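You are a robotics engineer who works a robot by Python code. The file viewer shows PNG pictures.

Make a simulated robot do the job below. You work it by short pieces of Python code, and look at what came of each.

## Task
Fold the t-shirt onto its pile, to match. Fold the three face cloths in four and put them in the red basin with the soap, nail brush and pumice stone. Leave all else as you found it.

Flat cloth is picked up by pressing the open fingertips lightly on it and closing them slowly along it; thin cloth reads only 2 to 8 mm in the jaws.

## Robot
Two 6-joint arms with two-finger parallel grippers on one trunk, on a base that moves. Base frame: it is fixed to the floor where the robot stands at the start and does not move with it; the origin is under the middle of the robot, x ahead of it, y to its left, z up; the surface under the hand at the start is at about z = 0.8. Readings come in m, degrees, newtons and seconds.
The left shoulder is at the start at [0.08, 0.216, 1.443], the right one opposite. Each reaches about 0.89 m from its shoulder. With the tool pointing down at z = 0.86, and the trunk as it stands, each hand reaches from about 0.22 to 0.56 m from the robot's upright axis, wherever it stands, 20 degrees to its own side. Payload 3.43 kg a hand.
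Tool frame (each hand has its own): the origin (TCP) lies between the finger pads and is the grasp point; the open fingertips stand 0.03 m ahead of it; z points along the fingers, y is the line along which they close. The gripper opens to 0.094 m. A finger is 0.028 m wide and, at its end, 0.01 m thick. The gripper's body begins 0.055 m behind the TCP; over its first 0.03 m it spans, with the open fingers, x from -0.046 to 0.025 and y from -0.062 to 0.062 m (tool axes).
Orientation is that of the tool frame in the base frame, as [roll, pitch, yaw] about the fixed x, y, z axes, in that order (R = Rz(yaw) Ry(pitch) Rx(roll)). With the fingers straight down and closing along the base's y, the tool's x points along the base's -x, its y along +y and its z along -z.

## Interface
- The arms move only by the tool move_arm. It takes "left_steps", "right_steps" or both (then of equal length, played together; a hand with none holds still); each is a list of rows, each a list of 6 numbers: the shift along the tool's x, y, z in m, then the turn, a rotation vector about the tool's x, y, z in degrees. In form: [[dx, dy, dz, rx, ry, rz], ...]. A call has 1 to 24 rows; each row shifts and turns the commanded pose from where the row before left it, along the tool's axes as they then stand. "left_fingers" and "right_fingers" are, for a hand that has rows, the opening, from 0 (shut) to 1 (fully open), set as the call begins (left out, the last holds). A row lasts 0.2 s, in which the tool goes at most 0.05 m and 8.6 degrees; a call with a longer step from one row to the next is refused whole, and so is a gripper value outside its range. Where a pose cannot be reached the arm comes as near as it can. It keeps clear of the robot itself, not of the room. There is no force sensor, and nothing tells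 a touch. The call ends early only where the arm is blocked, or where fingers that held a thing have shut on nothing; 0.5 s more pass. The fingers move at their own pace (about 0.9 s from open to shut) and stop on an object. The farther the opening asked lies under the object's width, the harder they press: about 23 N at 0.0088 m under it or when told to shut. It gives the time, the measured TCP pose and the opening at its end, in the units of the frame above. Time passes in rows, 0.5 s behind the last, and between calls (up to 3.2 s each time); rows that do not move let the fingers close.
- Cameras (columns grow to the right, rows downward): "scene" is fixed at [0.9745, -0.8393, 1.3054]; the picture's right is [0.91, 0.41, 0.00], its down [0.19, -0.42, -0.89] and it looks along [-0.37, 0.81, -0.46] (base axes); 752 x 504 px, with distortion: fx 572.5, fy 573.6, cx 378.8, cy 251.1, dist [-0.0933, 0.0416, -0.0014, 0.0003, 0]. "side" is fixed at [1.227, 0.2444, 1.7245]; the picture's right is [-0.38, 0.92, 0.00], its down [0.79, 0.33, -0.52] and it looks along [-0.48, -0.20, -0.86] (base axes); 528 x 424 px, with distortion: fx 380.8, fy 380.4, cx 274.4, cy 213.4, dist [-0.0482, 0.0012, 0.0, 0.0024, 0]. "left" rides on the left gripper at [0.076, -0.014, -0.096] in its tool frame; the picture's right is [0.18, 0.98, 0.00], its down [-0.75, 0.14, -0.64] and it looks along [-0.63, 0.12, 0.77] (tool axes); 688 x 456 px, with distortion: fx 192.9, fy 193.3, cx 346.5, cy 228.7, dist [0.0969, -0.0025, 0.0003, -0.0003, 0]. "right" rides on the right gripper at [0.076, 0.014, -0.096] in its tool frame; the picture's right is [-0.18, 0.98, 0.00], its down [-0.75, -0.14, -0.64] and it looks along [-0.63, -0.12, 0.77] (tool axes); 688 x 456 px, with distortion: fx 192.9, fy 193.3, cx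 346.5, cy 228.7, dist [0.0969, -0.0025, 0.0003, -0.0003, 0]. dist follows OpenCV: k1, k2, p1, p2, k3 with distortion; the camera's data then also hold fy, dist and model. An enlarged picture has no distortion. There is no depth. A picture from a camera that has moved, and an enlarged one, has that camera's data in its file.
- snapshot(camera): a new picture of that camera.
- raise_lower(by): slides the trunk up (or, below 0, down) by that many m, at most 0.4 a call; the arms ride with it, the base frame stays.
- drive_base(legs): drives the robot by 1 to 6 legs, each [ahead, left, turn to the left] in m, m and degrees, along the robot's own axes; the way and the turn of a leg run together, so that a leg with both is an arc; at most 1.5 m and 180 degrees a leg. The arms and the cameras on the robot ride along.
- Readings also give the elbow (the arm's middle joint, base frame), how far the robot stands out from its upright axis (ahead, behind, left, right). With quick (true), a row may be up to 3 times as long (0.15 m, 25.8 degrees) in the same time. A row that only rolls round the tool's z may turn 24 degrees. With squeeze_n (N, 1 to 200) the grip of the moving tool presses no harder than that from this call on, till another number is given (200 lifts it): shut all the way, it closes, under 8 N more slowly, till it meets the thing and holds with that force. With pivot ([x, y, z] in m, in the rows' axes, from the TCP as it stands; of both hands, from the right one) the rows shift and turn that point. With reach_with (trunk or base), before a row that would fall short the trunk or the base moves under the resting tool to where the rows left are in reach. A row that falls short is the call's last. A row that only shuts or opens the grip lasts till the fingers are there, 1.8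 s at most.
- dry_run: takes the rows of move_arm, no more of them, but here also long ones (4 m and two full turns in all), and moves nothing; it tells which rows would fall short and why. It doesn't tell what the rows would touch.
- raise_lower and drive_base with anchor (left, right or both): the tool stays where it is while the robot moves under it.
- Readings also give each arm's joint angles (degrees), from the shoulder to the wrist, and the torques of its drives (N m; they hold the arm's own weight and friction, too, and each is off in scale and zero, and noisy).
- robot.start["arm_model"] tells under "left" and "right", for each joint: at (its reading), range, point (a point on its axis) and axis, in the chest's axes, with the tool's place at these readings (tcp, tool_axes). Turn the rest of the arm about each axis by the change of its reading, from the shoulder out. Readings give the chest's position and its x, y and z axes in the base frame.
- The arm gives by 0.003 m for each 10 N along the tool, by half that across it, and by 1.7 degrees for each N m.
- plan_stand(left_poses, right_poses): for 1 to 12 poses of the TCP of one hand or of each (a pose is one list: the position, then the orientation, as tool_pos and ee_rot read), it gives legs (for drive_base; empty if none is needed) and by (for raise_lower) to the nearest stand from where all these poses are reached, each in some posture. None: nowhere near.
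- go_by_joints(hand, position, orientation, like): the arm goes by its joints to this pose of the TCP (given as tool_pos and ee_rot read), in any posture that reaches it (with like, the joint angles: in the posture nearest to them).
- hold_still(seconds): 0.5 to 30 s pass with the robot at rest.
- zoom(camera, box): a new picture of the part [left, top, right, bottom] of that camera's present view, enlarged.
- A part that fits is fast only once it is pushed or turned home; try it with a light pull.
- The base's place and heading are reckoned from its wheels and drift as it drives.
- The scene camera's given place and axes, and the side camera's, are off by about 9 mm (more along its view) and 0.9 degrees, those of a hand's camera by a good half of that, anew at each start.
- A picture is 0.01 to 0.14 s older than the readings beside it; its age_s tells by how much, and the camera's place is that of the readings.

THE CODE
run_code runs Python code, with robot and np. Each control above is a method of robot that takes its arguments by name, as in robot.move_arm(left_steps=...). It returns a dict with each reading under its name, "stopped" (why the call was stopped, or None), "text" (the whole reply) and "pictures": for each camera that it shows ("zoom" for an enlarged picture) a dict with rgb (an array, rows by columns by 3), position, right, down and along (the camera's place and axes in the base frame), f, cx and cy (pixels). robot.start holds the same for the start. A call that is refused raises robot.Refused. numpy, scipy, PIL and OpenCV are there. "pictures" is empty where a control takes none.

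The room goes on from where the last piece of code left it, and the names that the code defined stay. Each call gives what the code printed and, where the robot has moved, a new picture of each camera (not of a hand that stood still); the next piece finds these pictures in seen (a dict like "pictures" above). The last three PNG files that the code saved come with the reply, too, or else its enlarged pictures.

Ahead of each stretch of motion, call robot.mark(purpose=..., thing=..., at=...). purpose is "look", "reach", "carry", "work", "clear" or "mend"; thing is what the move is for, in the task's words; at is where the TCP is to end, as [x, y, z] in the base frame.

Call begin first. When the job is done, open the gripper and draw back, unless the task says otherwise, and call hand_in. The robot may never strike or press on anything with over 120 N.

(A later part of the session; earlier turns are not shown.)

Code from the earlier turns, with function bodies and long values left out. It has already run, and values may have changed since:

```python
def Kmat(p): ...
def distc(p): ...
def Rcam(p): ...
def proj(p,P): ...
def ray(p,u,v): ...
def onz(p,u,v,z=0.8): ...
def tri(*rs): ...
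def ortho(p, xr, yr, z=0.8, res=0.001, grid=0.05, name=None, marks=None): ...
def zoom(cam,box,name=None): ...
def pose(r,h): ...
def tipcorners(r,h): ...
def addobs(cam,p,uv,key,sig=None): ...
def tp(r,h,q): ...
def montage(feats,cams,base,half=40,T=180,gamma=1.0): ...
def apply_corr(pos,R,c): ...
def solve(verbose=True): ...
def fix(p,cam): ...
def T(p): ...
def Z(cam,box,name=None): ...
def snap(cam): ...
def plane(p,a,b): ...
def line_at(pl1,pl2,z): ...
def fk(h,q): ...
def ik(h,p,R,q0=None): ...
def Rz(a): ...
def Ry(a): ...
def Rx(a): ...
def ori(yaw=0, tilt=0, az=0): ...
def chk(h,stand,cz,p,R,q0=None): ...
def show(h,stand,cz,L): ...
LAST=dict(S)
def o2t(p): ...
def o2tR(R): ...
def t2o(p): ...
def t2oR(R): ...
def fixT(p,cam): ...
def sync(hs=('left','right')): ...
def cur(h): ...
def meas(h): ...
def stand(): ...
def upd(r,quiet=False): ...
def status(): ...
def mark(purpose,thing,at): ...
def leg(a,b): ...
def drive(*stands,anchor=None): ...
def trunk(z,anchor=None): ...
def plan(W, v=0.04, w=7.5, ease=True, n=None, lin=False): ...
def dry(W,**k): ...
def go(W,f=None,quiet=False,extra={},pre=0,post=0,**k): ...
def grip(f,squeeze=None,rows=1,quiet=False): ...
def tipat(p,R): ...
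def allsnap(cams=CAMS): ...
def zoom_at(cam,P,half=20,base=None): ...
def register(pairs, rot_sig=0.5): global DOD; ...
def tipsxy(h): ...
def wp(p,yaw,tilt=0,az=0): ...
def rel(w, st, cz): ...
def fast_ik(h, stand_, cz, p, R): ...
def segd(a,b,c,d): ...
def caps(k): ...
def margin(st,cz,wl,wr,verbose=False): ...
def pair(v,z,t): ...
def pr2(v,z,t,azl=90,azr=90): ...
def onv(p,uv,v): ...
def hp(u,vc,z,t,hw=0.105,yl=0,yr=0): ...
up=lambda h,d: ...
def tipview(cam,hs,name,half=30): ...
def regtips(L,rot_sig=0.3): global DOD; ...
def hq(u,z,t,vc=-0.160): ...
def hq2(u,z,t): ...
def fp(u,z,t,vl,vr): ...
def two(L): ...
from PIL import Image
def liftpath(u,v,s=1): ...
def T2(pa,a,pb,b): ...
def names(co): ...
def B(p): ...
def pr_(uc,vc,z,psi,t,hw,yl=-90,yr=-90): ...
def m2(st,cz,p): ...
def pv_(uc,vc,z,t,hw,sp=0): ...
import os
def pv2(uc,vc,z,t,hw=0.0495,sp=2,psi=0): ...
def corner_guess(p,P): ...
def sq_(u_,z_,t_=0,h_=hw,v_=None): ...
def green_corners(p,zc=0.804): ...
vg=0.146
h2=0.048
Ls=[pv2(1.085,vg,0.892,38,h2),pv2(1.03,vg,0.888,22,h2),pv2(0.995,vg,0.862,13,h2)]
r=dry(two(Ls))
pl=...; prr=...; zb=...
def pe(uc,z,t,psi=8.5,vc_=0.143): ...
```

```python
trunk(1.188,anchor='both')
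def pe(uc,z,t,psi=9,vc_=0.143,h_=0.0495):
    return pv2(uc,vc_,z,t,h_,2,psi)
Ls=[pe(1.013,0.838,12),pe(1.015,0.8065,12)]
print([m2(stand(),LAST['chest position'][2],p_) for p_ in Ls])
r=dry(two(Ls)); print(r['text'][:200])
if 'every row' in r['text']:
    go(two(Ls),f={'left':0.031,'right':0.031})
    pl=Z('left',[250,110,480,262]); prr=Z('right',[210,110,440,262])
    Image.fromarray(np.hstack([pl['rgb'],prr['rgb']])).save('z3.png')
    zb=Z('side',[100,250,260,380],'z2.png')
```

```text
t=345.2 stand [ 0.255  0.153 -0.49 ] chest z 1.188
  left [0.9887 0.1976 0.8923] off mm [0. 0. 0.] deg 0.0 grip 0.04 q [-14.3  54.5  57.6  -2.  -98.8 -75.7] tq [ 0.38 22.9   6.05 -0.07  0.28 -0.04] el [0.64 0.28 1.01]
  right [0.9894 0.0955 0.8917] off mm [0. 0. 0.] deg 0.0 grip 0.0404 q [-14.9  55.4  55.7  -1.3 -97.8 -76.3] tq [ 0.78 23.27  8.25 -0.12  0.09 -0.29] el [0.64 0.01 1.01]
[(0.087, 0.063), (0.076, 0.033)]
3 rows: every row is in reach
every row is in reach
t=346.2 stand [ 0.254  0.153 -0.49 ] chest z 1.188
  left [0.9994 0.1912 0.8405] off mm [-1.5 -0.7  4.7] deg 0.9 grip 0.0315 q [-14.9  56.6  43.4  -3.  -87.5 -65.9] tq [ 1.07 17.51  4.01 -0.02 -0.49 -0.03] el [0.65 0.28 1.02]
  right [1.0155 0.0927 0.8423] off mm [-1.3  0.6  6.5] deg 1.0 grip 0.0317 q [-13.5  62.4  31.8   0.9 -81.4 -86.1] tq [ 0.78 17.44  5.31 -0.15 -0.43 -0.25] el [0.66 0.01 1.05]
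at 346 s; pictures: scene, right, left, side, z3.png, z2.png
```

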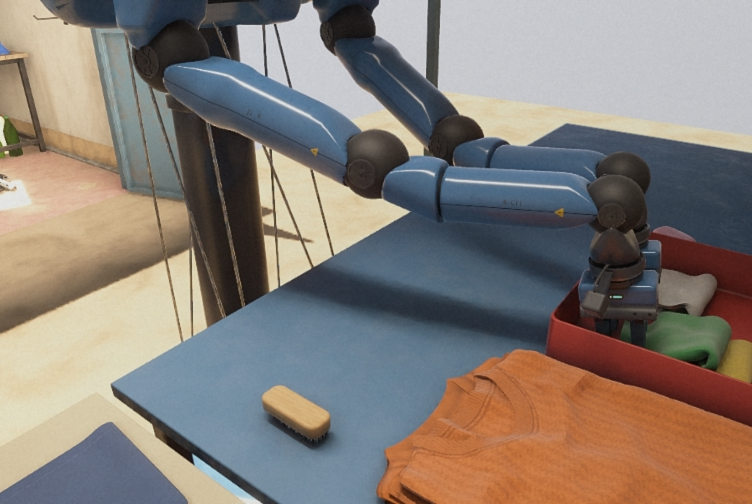

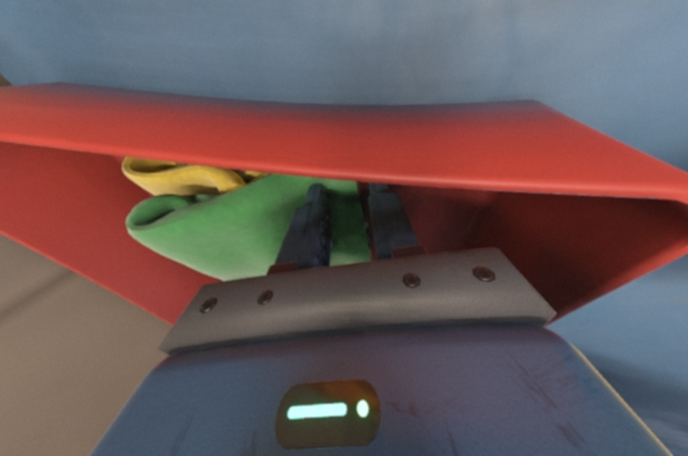

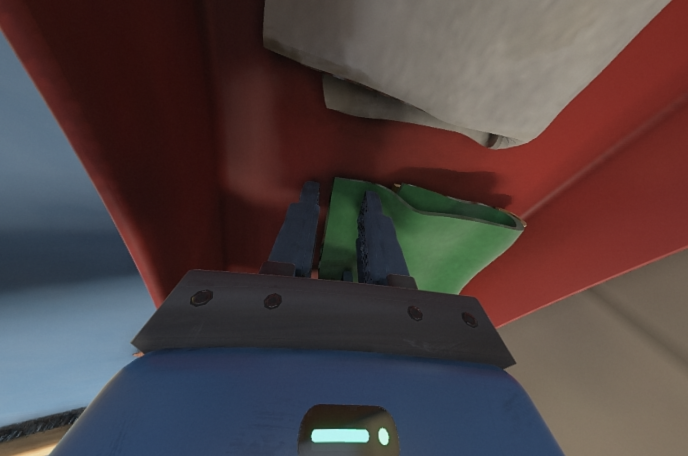

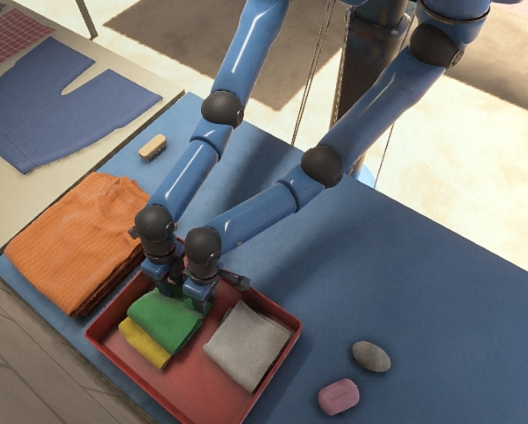

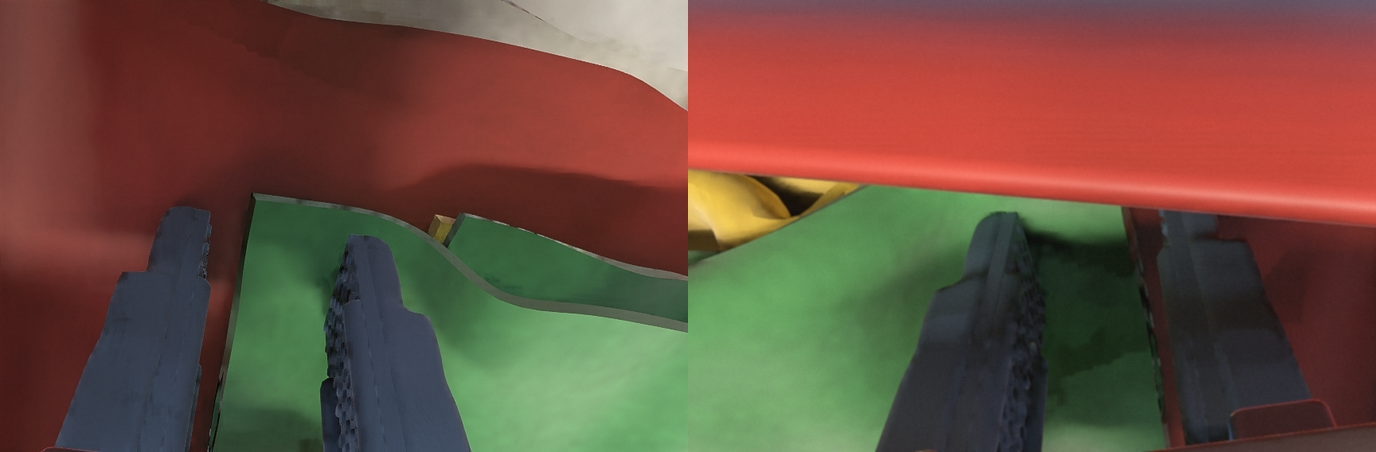

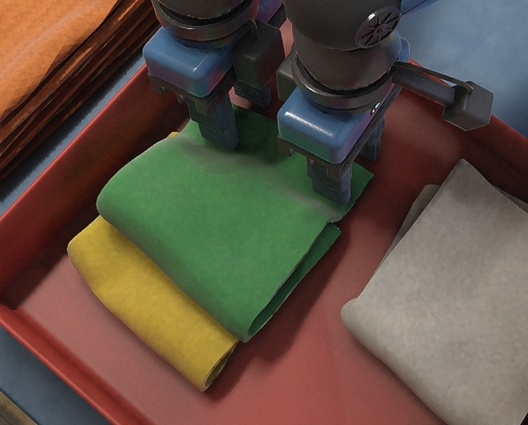

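```python
l_,r_=cur('left'),cur('right')
go({'left':[(l_[0]+[0,0,0.002],l_[1])],'right':[(r_[0]+[0,0,0.0038],r_[1])]},f={'left':0,'right':0},extra={'squeeze_n':7.5},quiet=True)
grip({'left':0,'right':0},squeeze=7.5)
pl=Z('left',[250,110,480,262]); prr=Z('right',[210,110,440,262])
Image.fromarray(np.hstack([pl['rgb'],prr['rgb']])).save('z3.png')
zb=Z('side',[100,250,260,380],'z2.png')
```

```text
t=349.1 stand [ 0.255  0.153 -0.49 ] chest z 1.188
  left [1.     0.1914 0.841 ] off mm [-0.9 -0.6  3.2] deg 0.4 grip 0.0112 q [-14.9  56.9  43.2  -3.  -88.  -65.7] tq [ 1.54 19.87  5.14 -0.1   0.3   0.  ] el [0.65 0.28 1.02]
  right [1.0157 0.0928 0.8428] off mm [-1.1  0.7  3.2] deg 0.4 grip 0.0064 q [-13.5  62.8  31.5   0.9 -82.1 -86.5] tq [ 1.32 20.94  6.51 -0.21  0.03 -0.31] el [0.66 0.01 1.06]
at 349 s; pictures: scene, right, left, side, z3.png, z2.png
```

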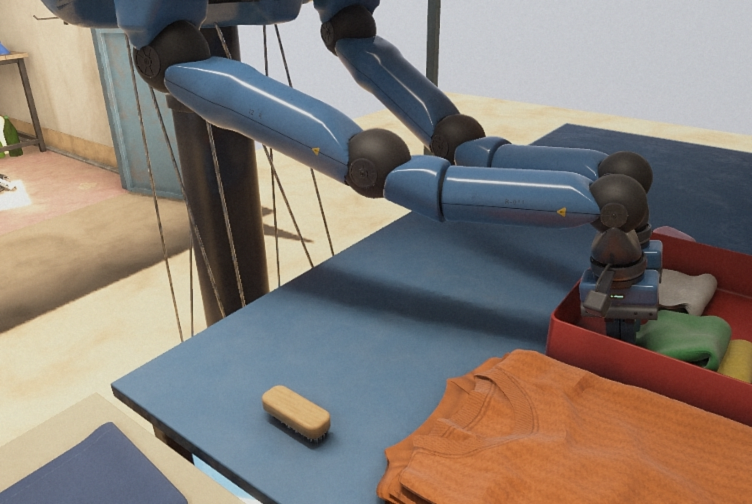

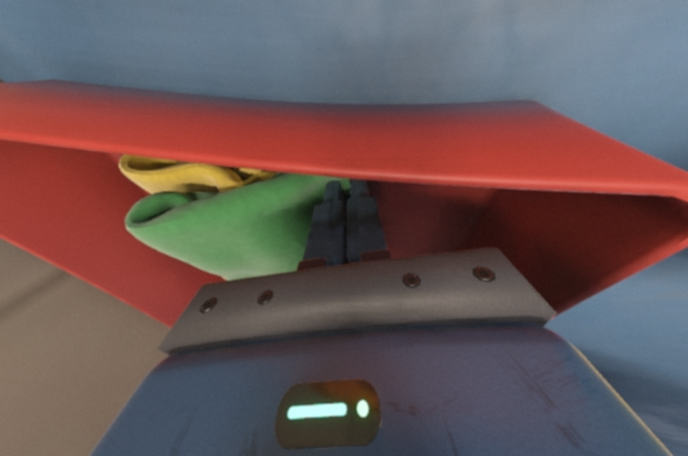

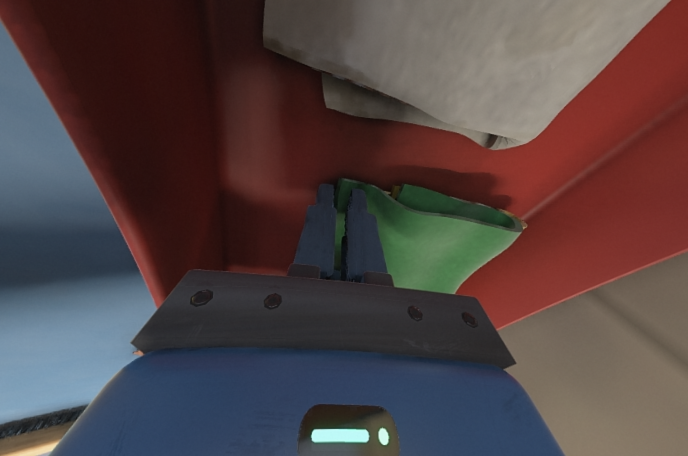

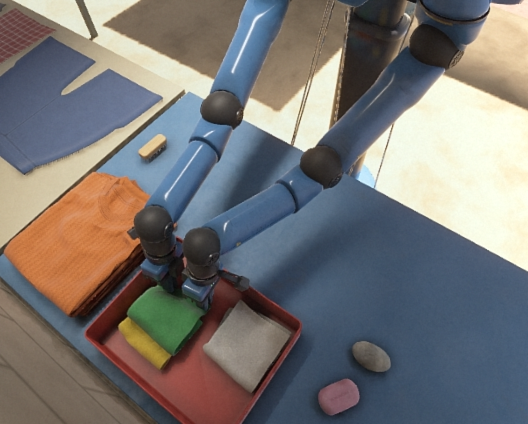

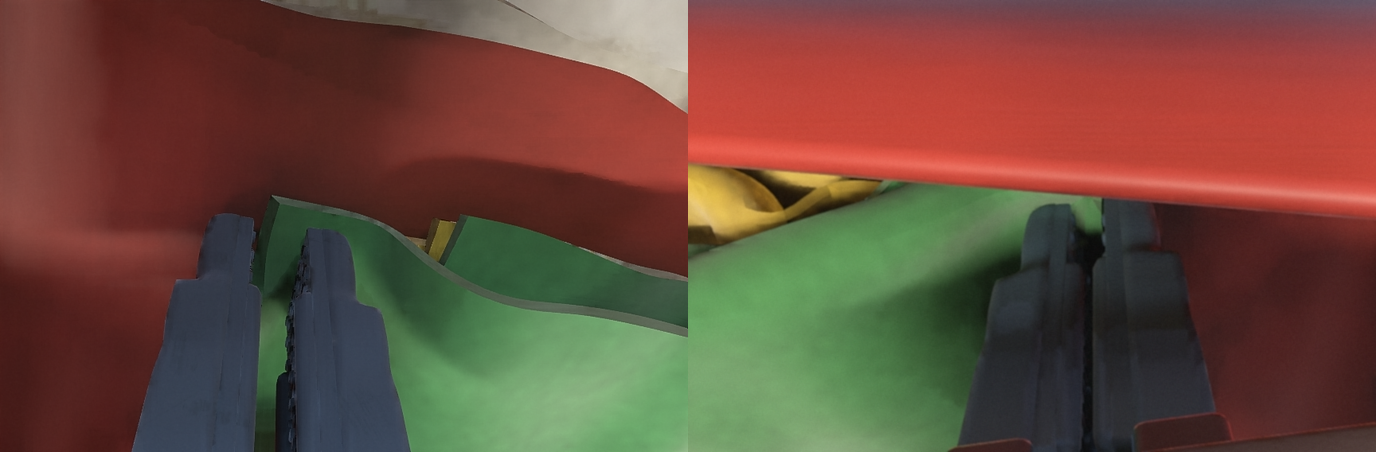

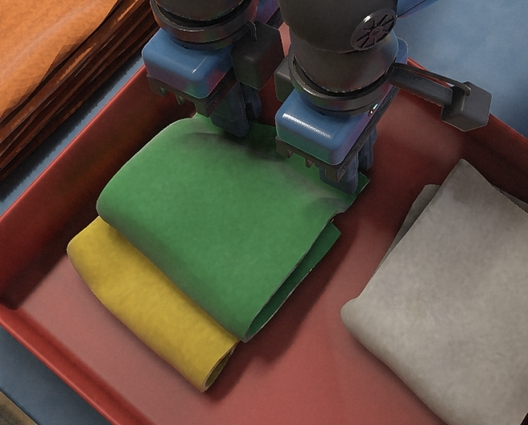

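```python
Ls=[pe(1.018,0.822,13),pe(1.026,0.845,15)]
print([m2(stand(),1.188,p_) for p_ in Ls])
go(two(Ls),f={'left':0,'right':0},extra={'squeeze_n':200},pre=3)
pl=Z('left',[250,110,480,262]); prr=Z('right',[210,110,440,262])
Image.fromarray(np.hstack([pl['rgb'],prr['rgb']])).save('z3.png')
zb=Z('side',[100,250,260,380],'z2.png')
z1=Z('scene',[570,270,750,390],'z1.png')
```

```text
[(0.086, 0.05), (0.095, 0.063)]
t=350.8 stand [ 0.255  0.153 -0.49 ] chest z 1.188
  left [1.01   0.1911 0.8735] off mm [-0.4 -0.6 -0.5] deg 0.4 grip 0.0038 q [-15.1  58.1  46.5  -4.3 -90.4 -66.3] tq [ 1.16 23.33  6.75 -0.25  0.32  0.03] el [0.65 0.28 1.03]
  right [1.0253 0.0921 0.8732] off mm [-1.   0.2 -0.8] deg 0.5 grip 0.003 q [-13.4  62.3  37.8   0.6 -85.1 -86.2] tq [ 1.01 24.16  8.12 -0.27  0.29 -0.24] el [0.66 0.01 1.05]
at 351 s; pictures: scene, right, left, side, z3.png, z2.png, z1.png
```

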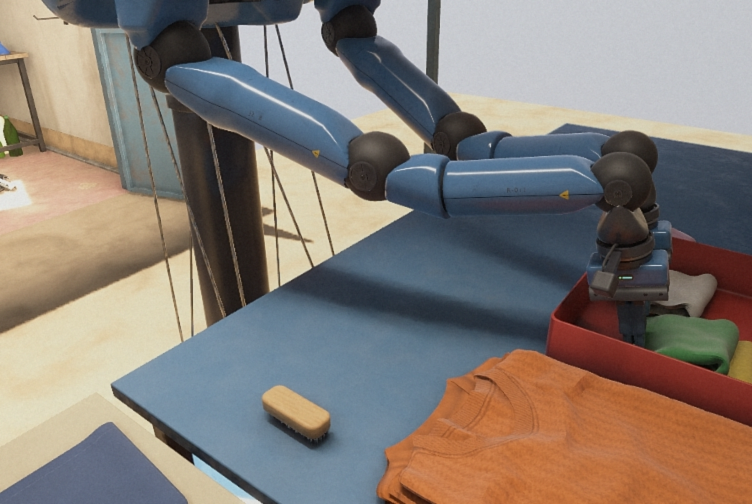

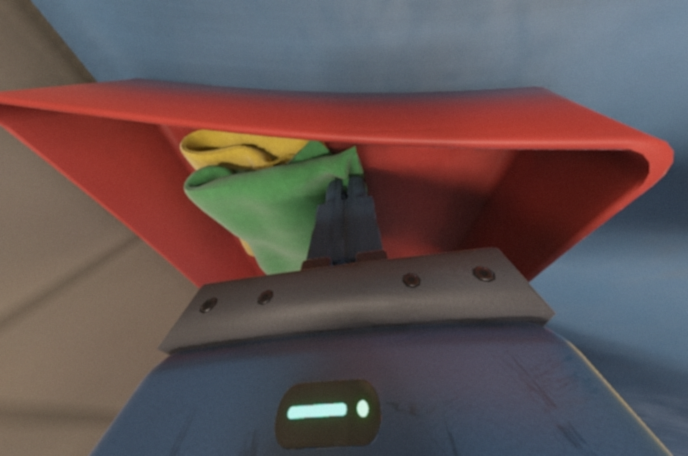

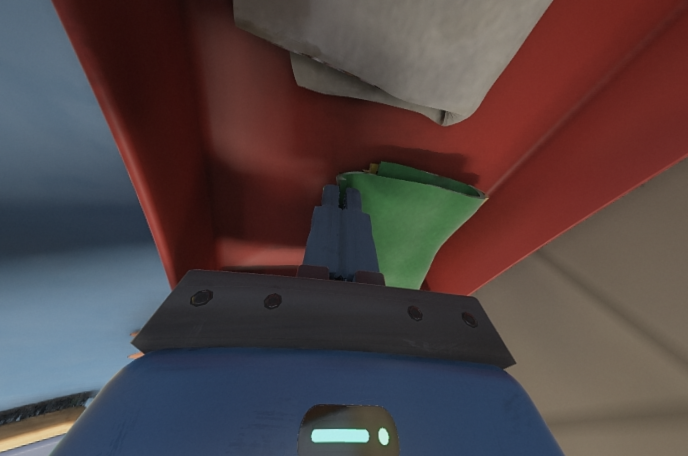

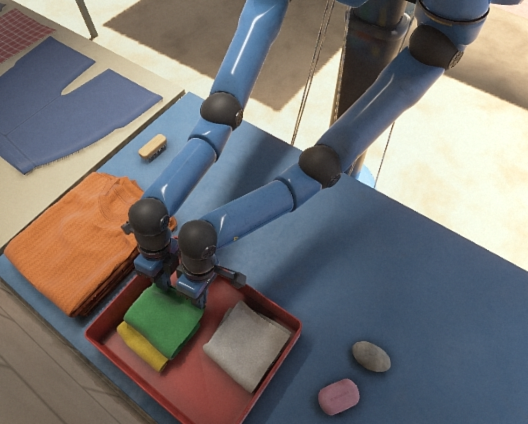

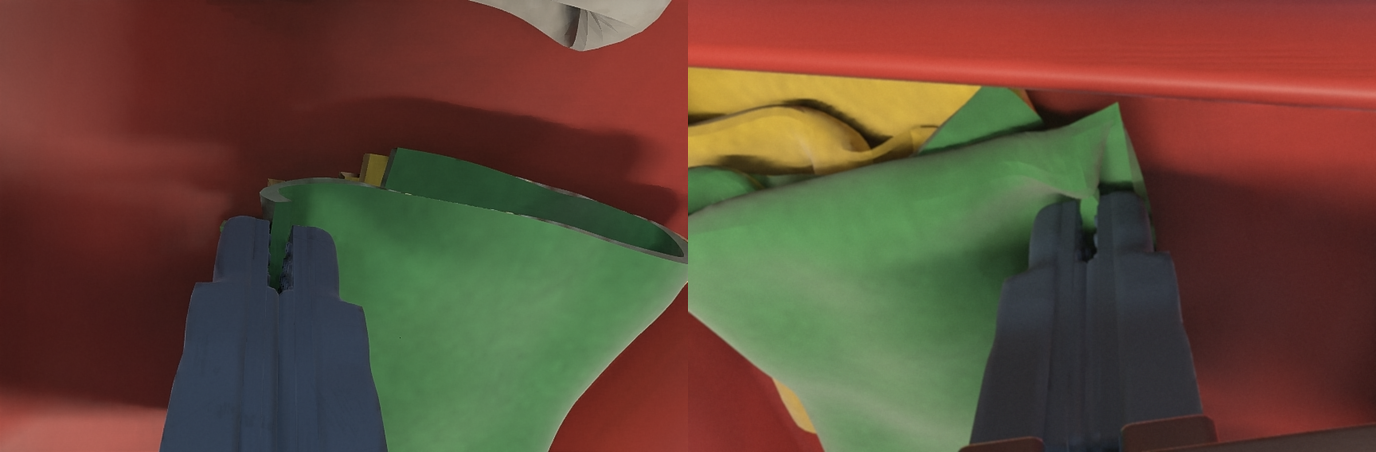

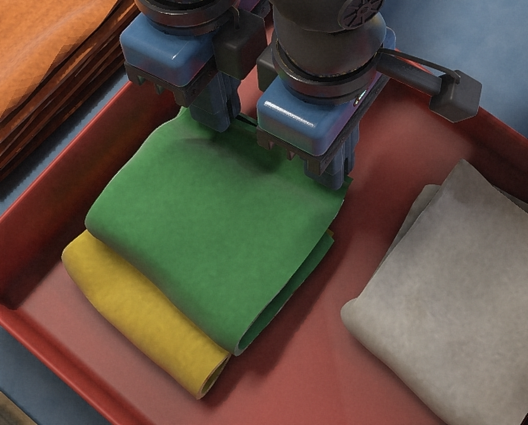

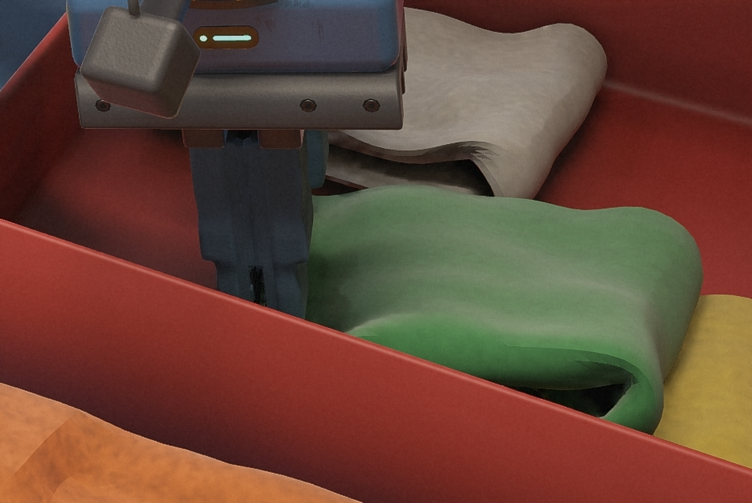

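```python
Ls=[pe(1.036,0.878,17,8),pe(1.06,0.912,22,7),pe(1.09,0.928,30,6)]
print([m2(stand(),1.188,p_) for p_ in Ls])
r=dry(two(Ls)); print(r['text'][:200])
if 'every row' in r['text']:
    go(two(Ls))
    pl=Z('left',[220,90,480,262]); prr=Z('right',[210,90,470,262])
    Image.fromarray(np.hstack([pl['rgb'],prr['rgb']])).save('z3.png')
    zb=Z('side',[100,270,240,400],'z2.png')
    z1=Z('scene',[590,260,752,390],'z1.png')
```

```text
[(0.092, 0.074), (0.092, 0.073), (0.088, 0.075)]
4 rows: every row is in reach
every row is in reach
t=352.1 stand [ 0.255  0.153 -0.49 ] chest z 1.188
  left [1.0693 0.1915 0.954 ] off mm [-0.6 -0.2  0. ] deg 0.3 grip 0.0036 q [-15.   64.   45.3  -8.7 -80.8 -69.5] tq [ 1.12 24.    7.37 -0.32  0.49 -0.01] el [0.67 0.27 1.06]
  right [1.08   0.0913 0.9539] off mm [-0.4  0.1 -0.1] deg 0.3 grip 0.003 q [-12.9  66.3  40.3  -1.1 -76.9 -84.5] tq [ 1.22 23.8   8.95 -0.4   0.46 -0.25] el [0.67 0.01 1.08]
at 352 s; pictures: scene, right, left, side, z3.png, z2.png, z1.png
```

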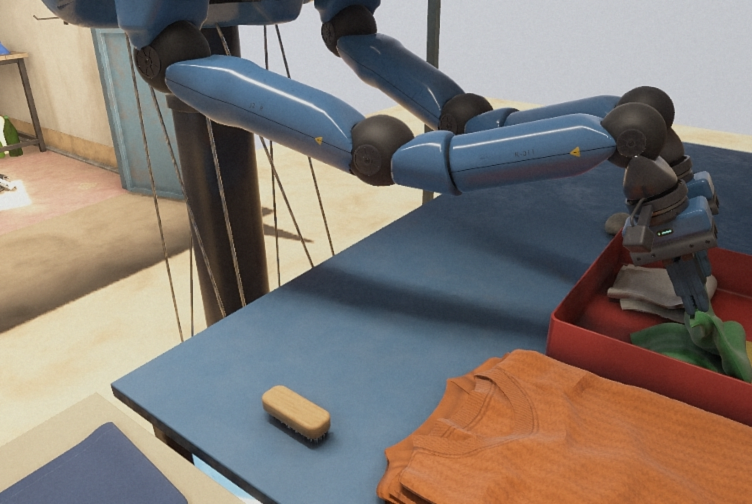

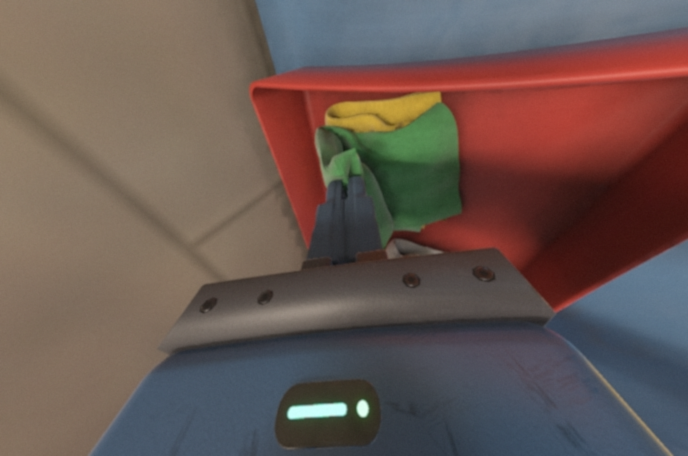

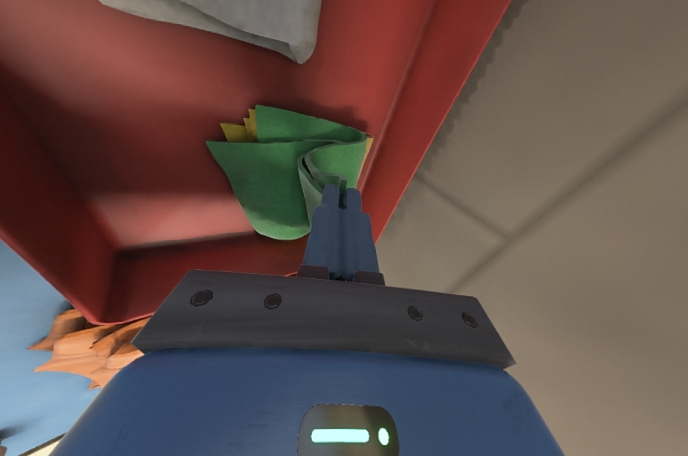

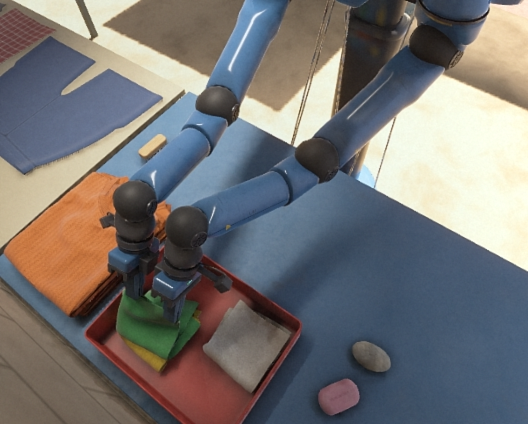

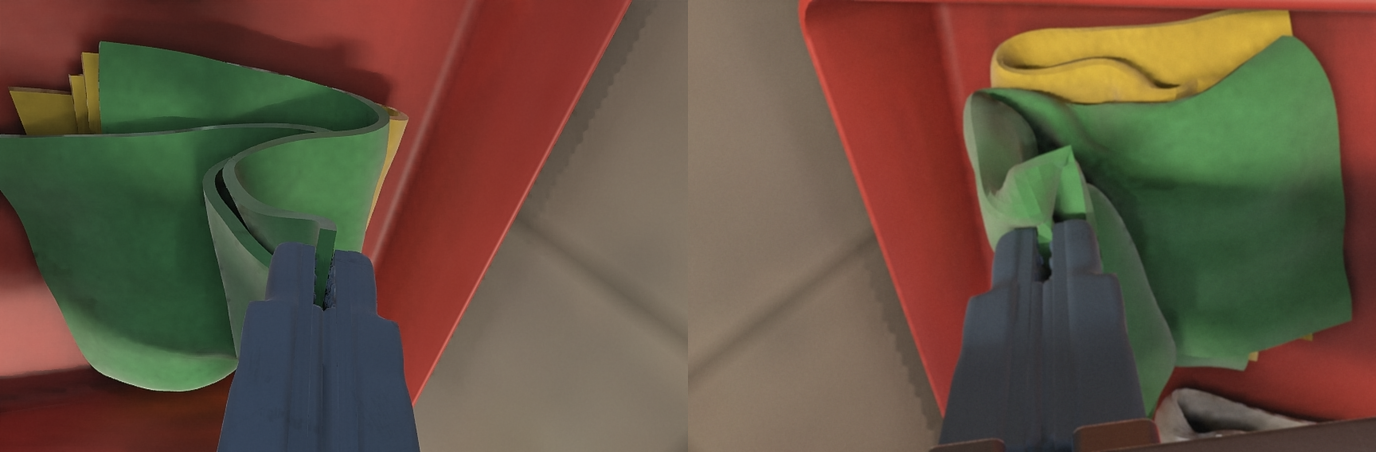

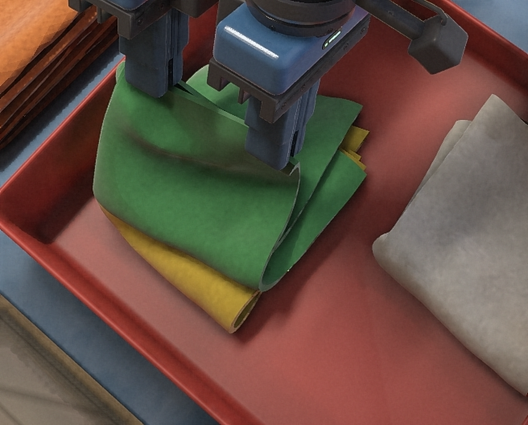

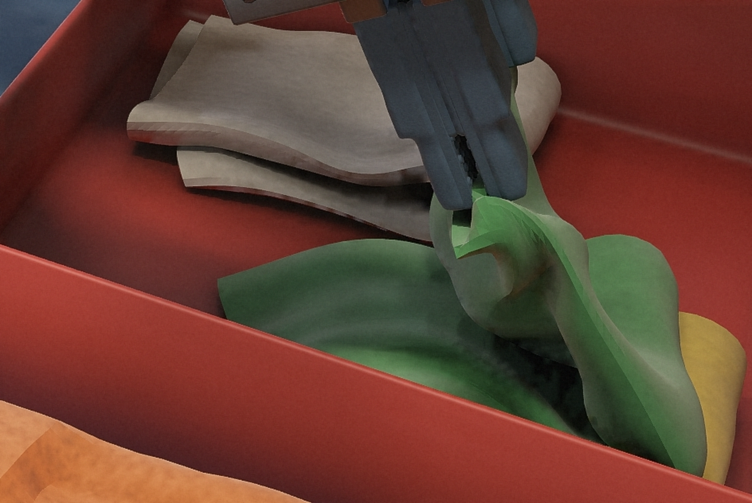

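```python
print('inner bottom corner',T2(Z('left',[190,90,300,170]),(0,0),zb,(362,104)) if False else onz(zb,362,104,0.812),'outer',onz(zb,366,168,0.822),'yellow inner',onz(zb,369,130,0.812))
Ls=[pe(1.108,0.955,35,5),pe(1.115,0.975,38,4)]
print([m2(stand(),1.188,p_) for p_ in Ls])
r=dry(two(Ls)); print(r['text'][:200])
if 'every row' in r['text']:
    go(two(Ls))
    pl=Z('left',[190,70,450,242]); prr=Z('right',[240,70,500,242])
    Image.fromarray(np.hstack([pl['rgb'],prr['rgb']])).save('z3.png')
    zb=Z('side',[100,270,240,400],'z2.png')
    z1=Z('scene',[600,270,752,400],'z1.png')
```

```text
inner bottom corner [1.0128 0.1836 0.812 ] outer [1.0486 0.2209 0.822 ] yellow inner [1.0248 0.201  0.812 ]
[(0.088, 0.079), (0.095, 0.09)]
3 rows: every row is in reach
every row is in reach
t=353.1 stand [ 0.255  0.153 -0.49 ] chest z 1.188
  left [1.0926 0.1923 0.998 ] off mm [-0.4  0.2 -0.6] deg 0.3 grip 0.0035 q [-14.8  65.5  47.3  -9.9 -76.2 -72.2] tq [ 1.07 24.11  7.42 -0.33  0.79  0.04] el [0.67 0.27 1.07]
  right [1.0996 0.0917 0.9982] off mm [-0.5  0.4 -0.4] deg 0.4 grip 0.003 q [-13.2  67.   44.2  -3.6 -73.6 -82.4] tq [ 1.21 23.93  9.1  -0.4   0.72 -0.29] el [0.67 0.01 1.08]
at 354 s; pictures: scene, right, left, side, z3.png, z2.png, z1.png
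```

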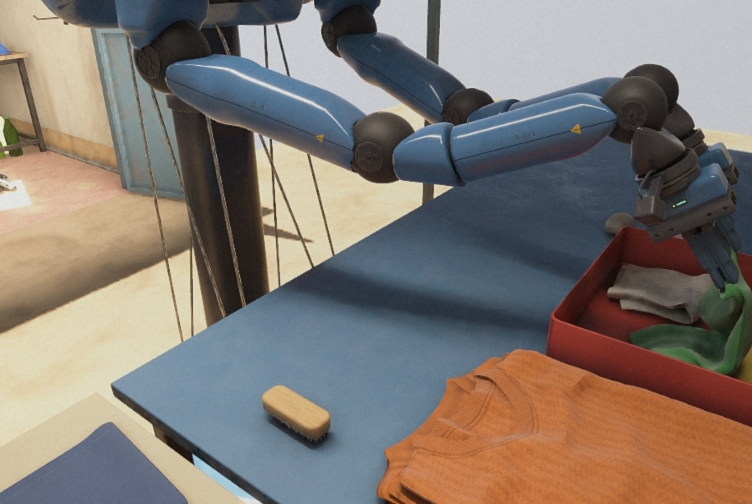

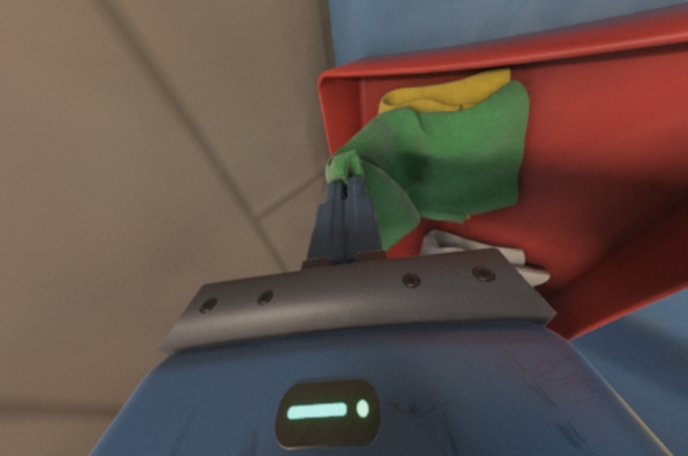

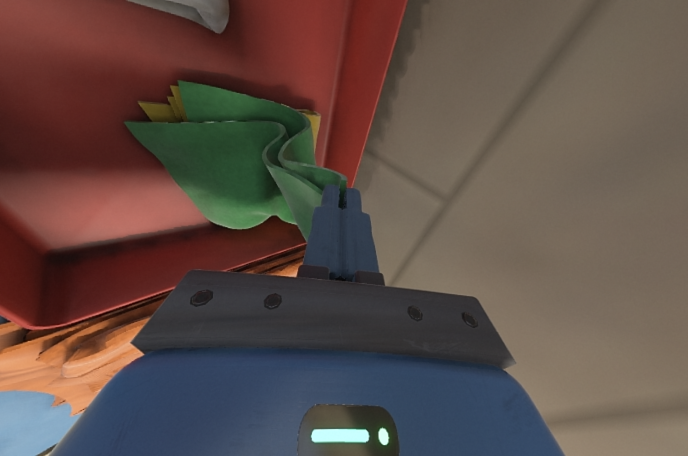

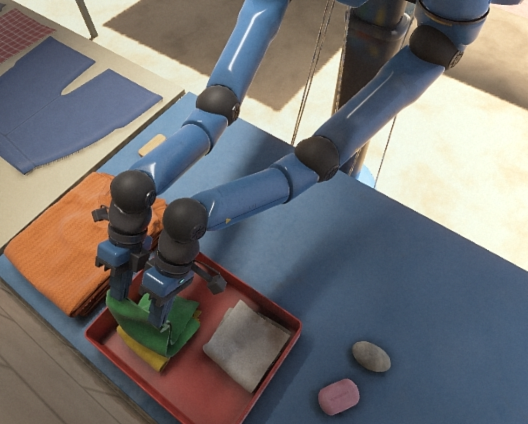

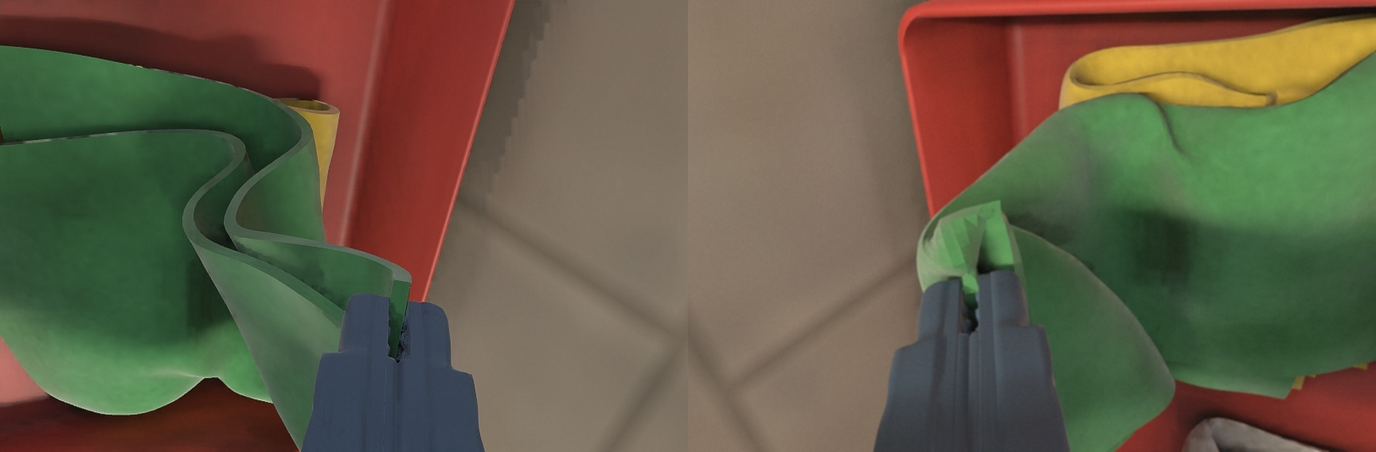

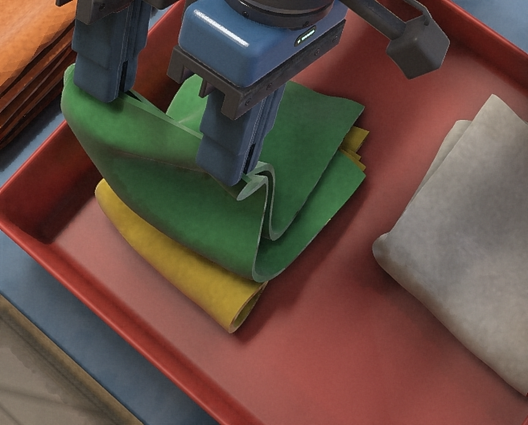

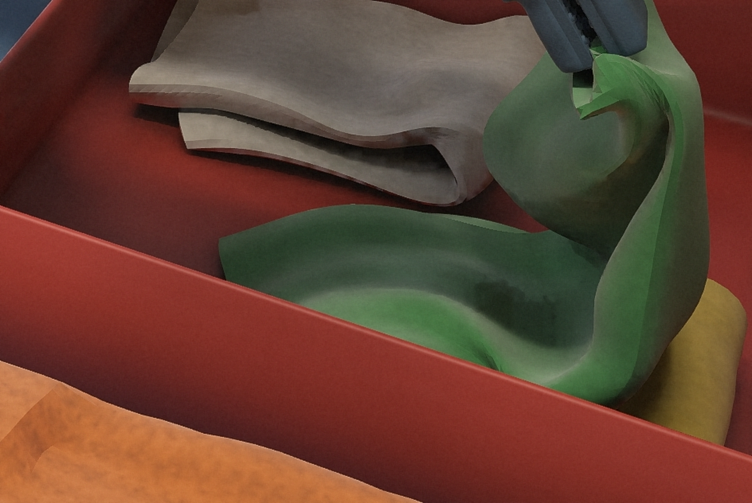

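```python
Ls=[pe(1.118,0.952,38,4),pe(1.092,0.912,30,4),pe(1.066,0.875,23,4),pe(1.05,0.85,19,4)]
print([m2(stand(),1.188,p_) for p_ in Ls])
r=dry(two(Ls)); print(r['text'][:200])
if 'every row' in r['text']:
    go(two(Ls))
    pl=Z('left',[250,90,540,282]); prr=Z('right',[160,90,450,282])
    Image.fromarray(np.hstack([pl['rgb'],prr['rgb']])).save('z3.png')
    zb=Z('side',[100,270,240,400],'z2.png')
    z1=Z('scene',[600,280,752,400],'z1.png')
```

```text
[(0.085, 0.079), (0.078, 0.069), (0.072, 0.06), (0.066, 0.052)]
5 rows: every row is in reach
every row is in reach
t=355.3 stand [ 0.255  0.153 -0.49 ] chest z 1.188
  left [1.0362 0.1922 0.8777] off mm [-0.6 -0.6 -0.6] deg 0.1 grip 0.0027 q [-14.4  61.   40.4  -4.2 -82.7 -71.4] tq [ 1.15 24.07  6.51 -0.34  0.36  0.03] el [0.66 0.28 1.04]
  right [1.0428 0.0918 0.8776] off mm [-1.  -0.1 -0.7] deg 0.3 grip 0.0029 q [-13.5  63.2  35.7  -1.1 -79.7 -81.3] tq [ 1.46 24.02  7.96 -0.31  0.18 -0.23] el [0.66 0.01 1.06]
at 355 s; pictures: scene, right, left, side, z3.png, z2.png, z1.png
```

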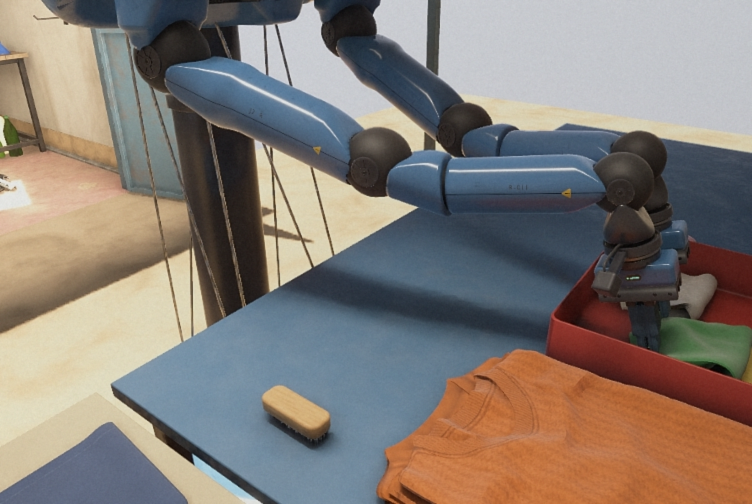

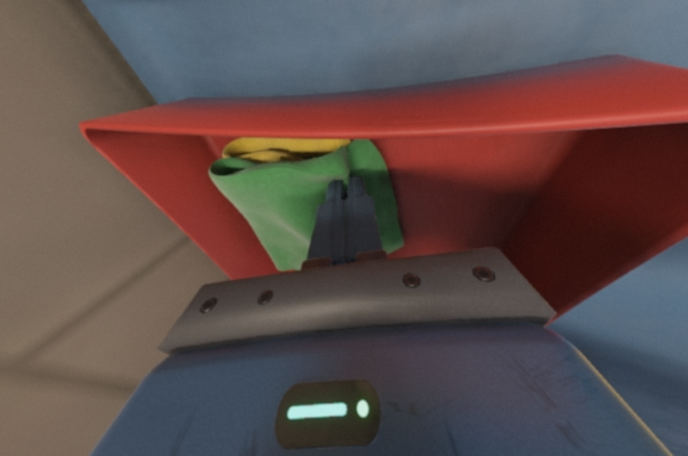

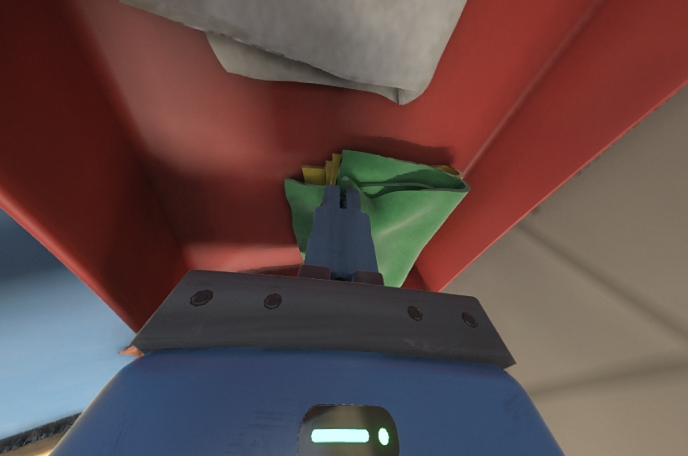

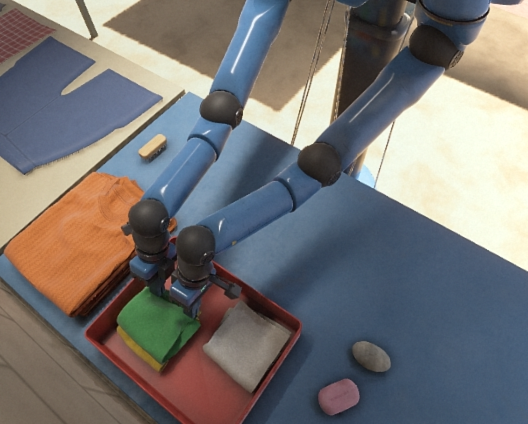

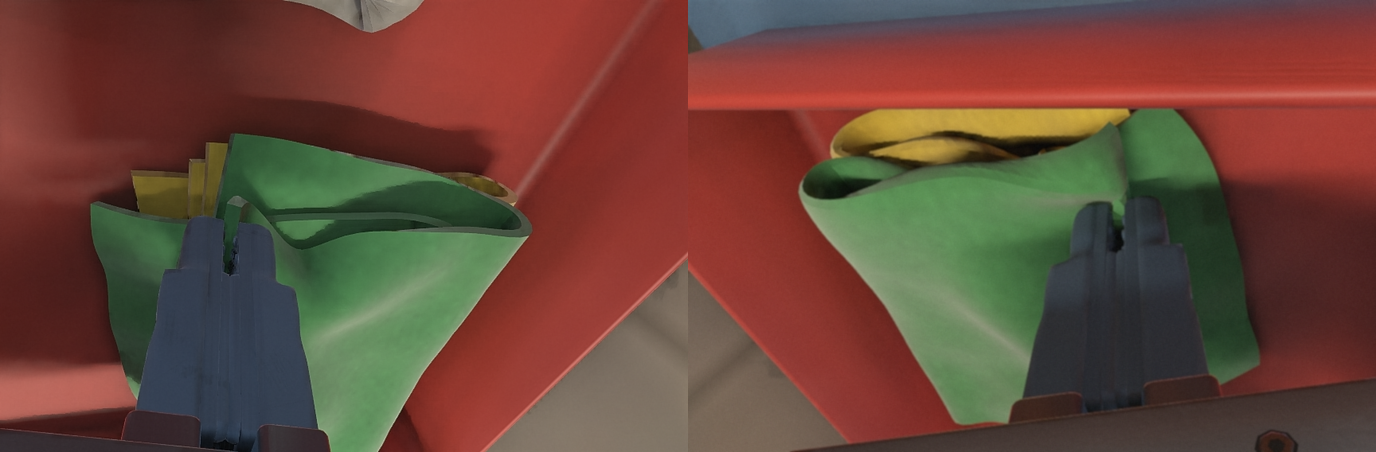

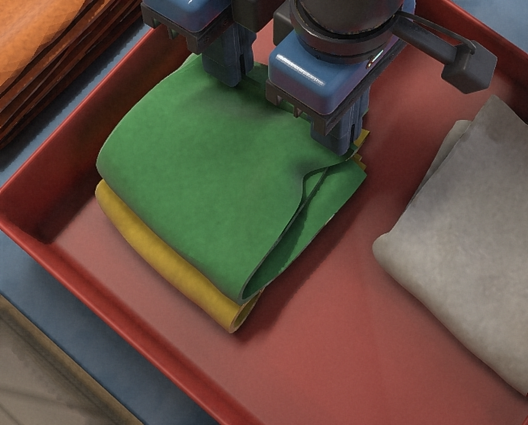

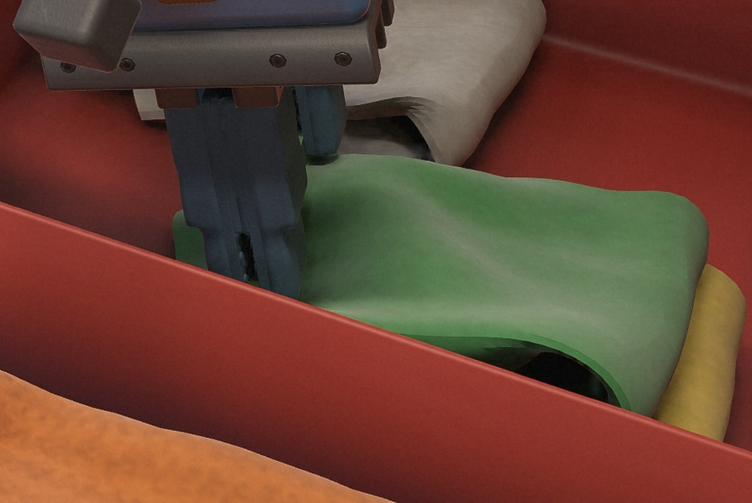

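```python
am=robot.start['arm_model']
print([j['range'] for j in am['left']['joints']] if 'joints' in am['left'] else am['left'])
zi=Z('side',[300,325,420,424],'z1.png')
zi2=Z('scene',[595,200,705,260],'z2.png')
zk=Z('side',[128,122,180,172]); zk2=Z('scene',[250,375,345,455])
Image.fromarray(np.hstack([np.array(Image.fromarray(zk['rgb']).resize((int(zk['rgb'].shape[1]*503/zk['rgb'].shape[0]),503))),np.array(Image.fromarray(zk2['rgb']).resize((int(zk2['rgb'].shape[1]*503/zk2['rgb'].shape[0]),503)))])).save('z3.png')
print(zk['rgb'].shape,zk2['rgb'].shape,zi['rgb'].shape,zi2['rgb'].shape)
```

```text
{'at': [6.04, 26.7, 0.0, 87.05, -0.03, -113.76, -6.02], 'range': [[-107.0, 107.0], [-66.0, 124.0], [0.0, 0.0], [2.0, 147.0], [-164.0, 164.0], [-115.0, 115.0], [-172.0, 172.0]], 'point': [[0.0796, 0.2156, 0.1021], [0.0796, 0.2156, 0.0002], [0.1282, 0.2208, -0.0969], [0.2745, 0.2362, -0.3069], [0.3819, 0.2476, -0.2998], [0.5784, 0.2684, -0.2128], [0.5784, 0.2684, -0.2828]], 'axis': [[-0.0003, 0.0, 1.0], [0.1052, -0.9944, 0.0], [0.0, 0.0, 0.0], [0.1052, -0.9944, 0.0], [-0.9101, -0.0963, -0.403], [0.1054, -0.9944, -0.0004], [0.0, -0.0004, 1.0]], 'slides': [False, False, False, False, False, False, False], 'tcp': [0.5784, 0.2685, -0.4178], 'tool_axes': [[-1.0, -0.0006, 0.0], [-0.0006, 1.0, 0.0004], [0.0, 0.0004, -1.0]]}
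(425, 528, 3) (503, 752, 3) (425, 528, 3) (503, 752, 3)
at 355 s; pictures: z1.png, z2.png, z3.png
```

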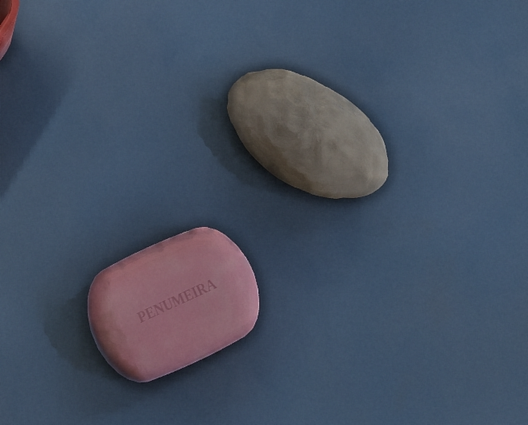

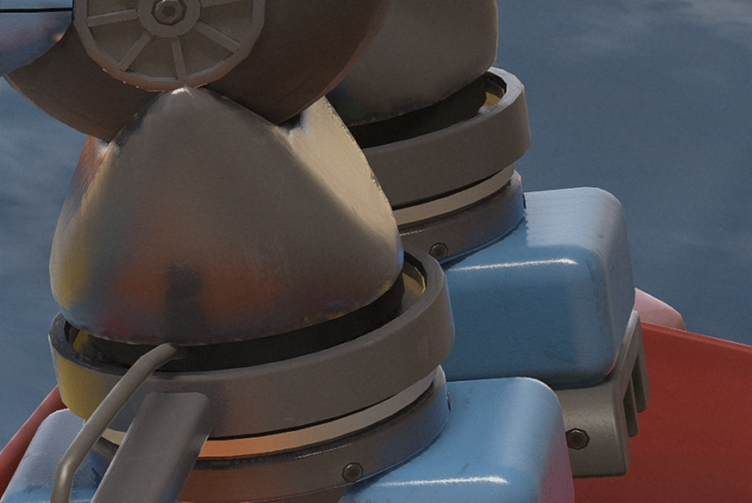

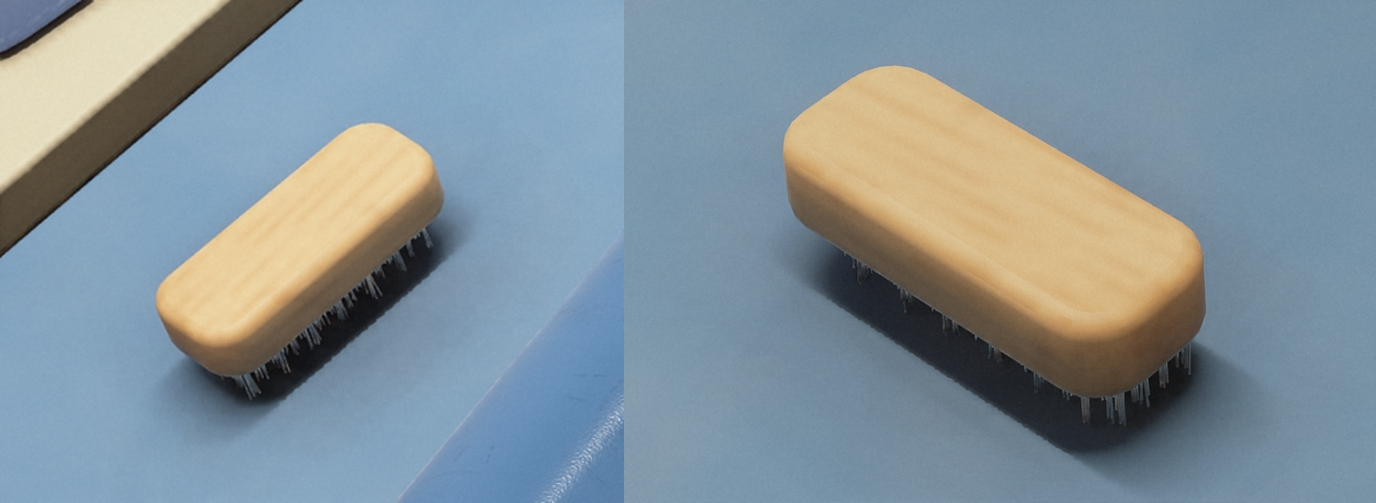

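```python
ortho(zi,(0.83,1.08),(0.48,0.67),z=0.817,name='o1.png',res=0.0003,grid=0.02)
ims=[]
for p_,n_ in ((zk,'a.png'),(zk2,'b.png')):
    ortho(p_,(0.65,0.80),(-0.30,-0.19),z=0.832,name=n_,res=0.00025,grid=0.02); ims.append(np.array(Image.open(n_).convert('RGB'))); os.remove(n_)
Image.fromarray(np.hstack(ims)).save('o2.png')
```

```text
at 355 s; pictures: o1.png, o2.png
```

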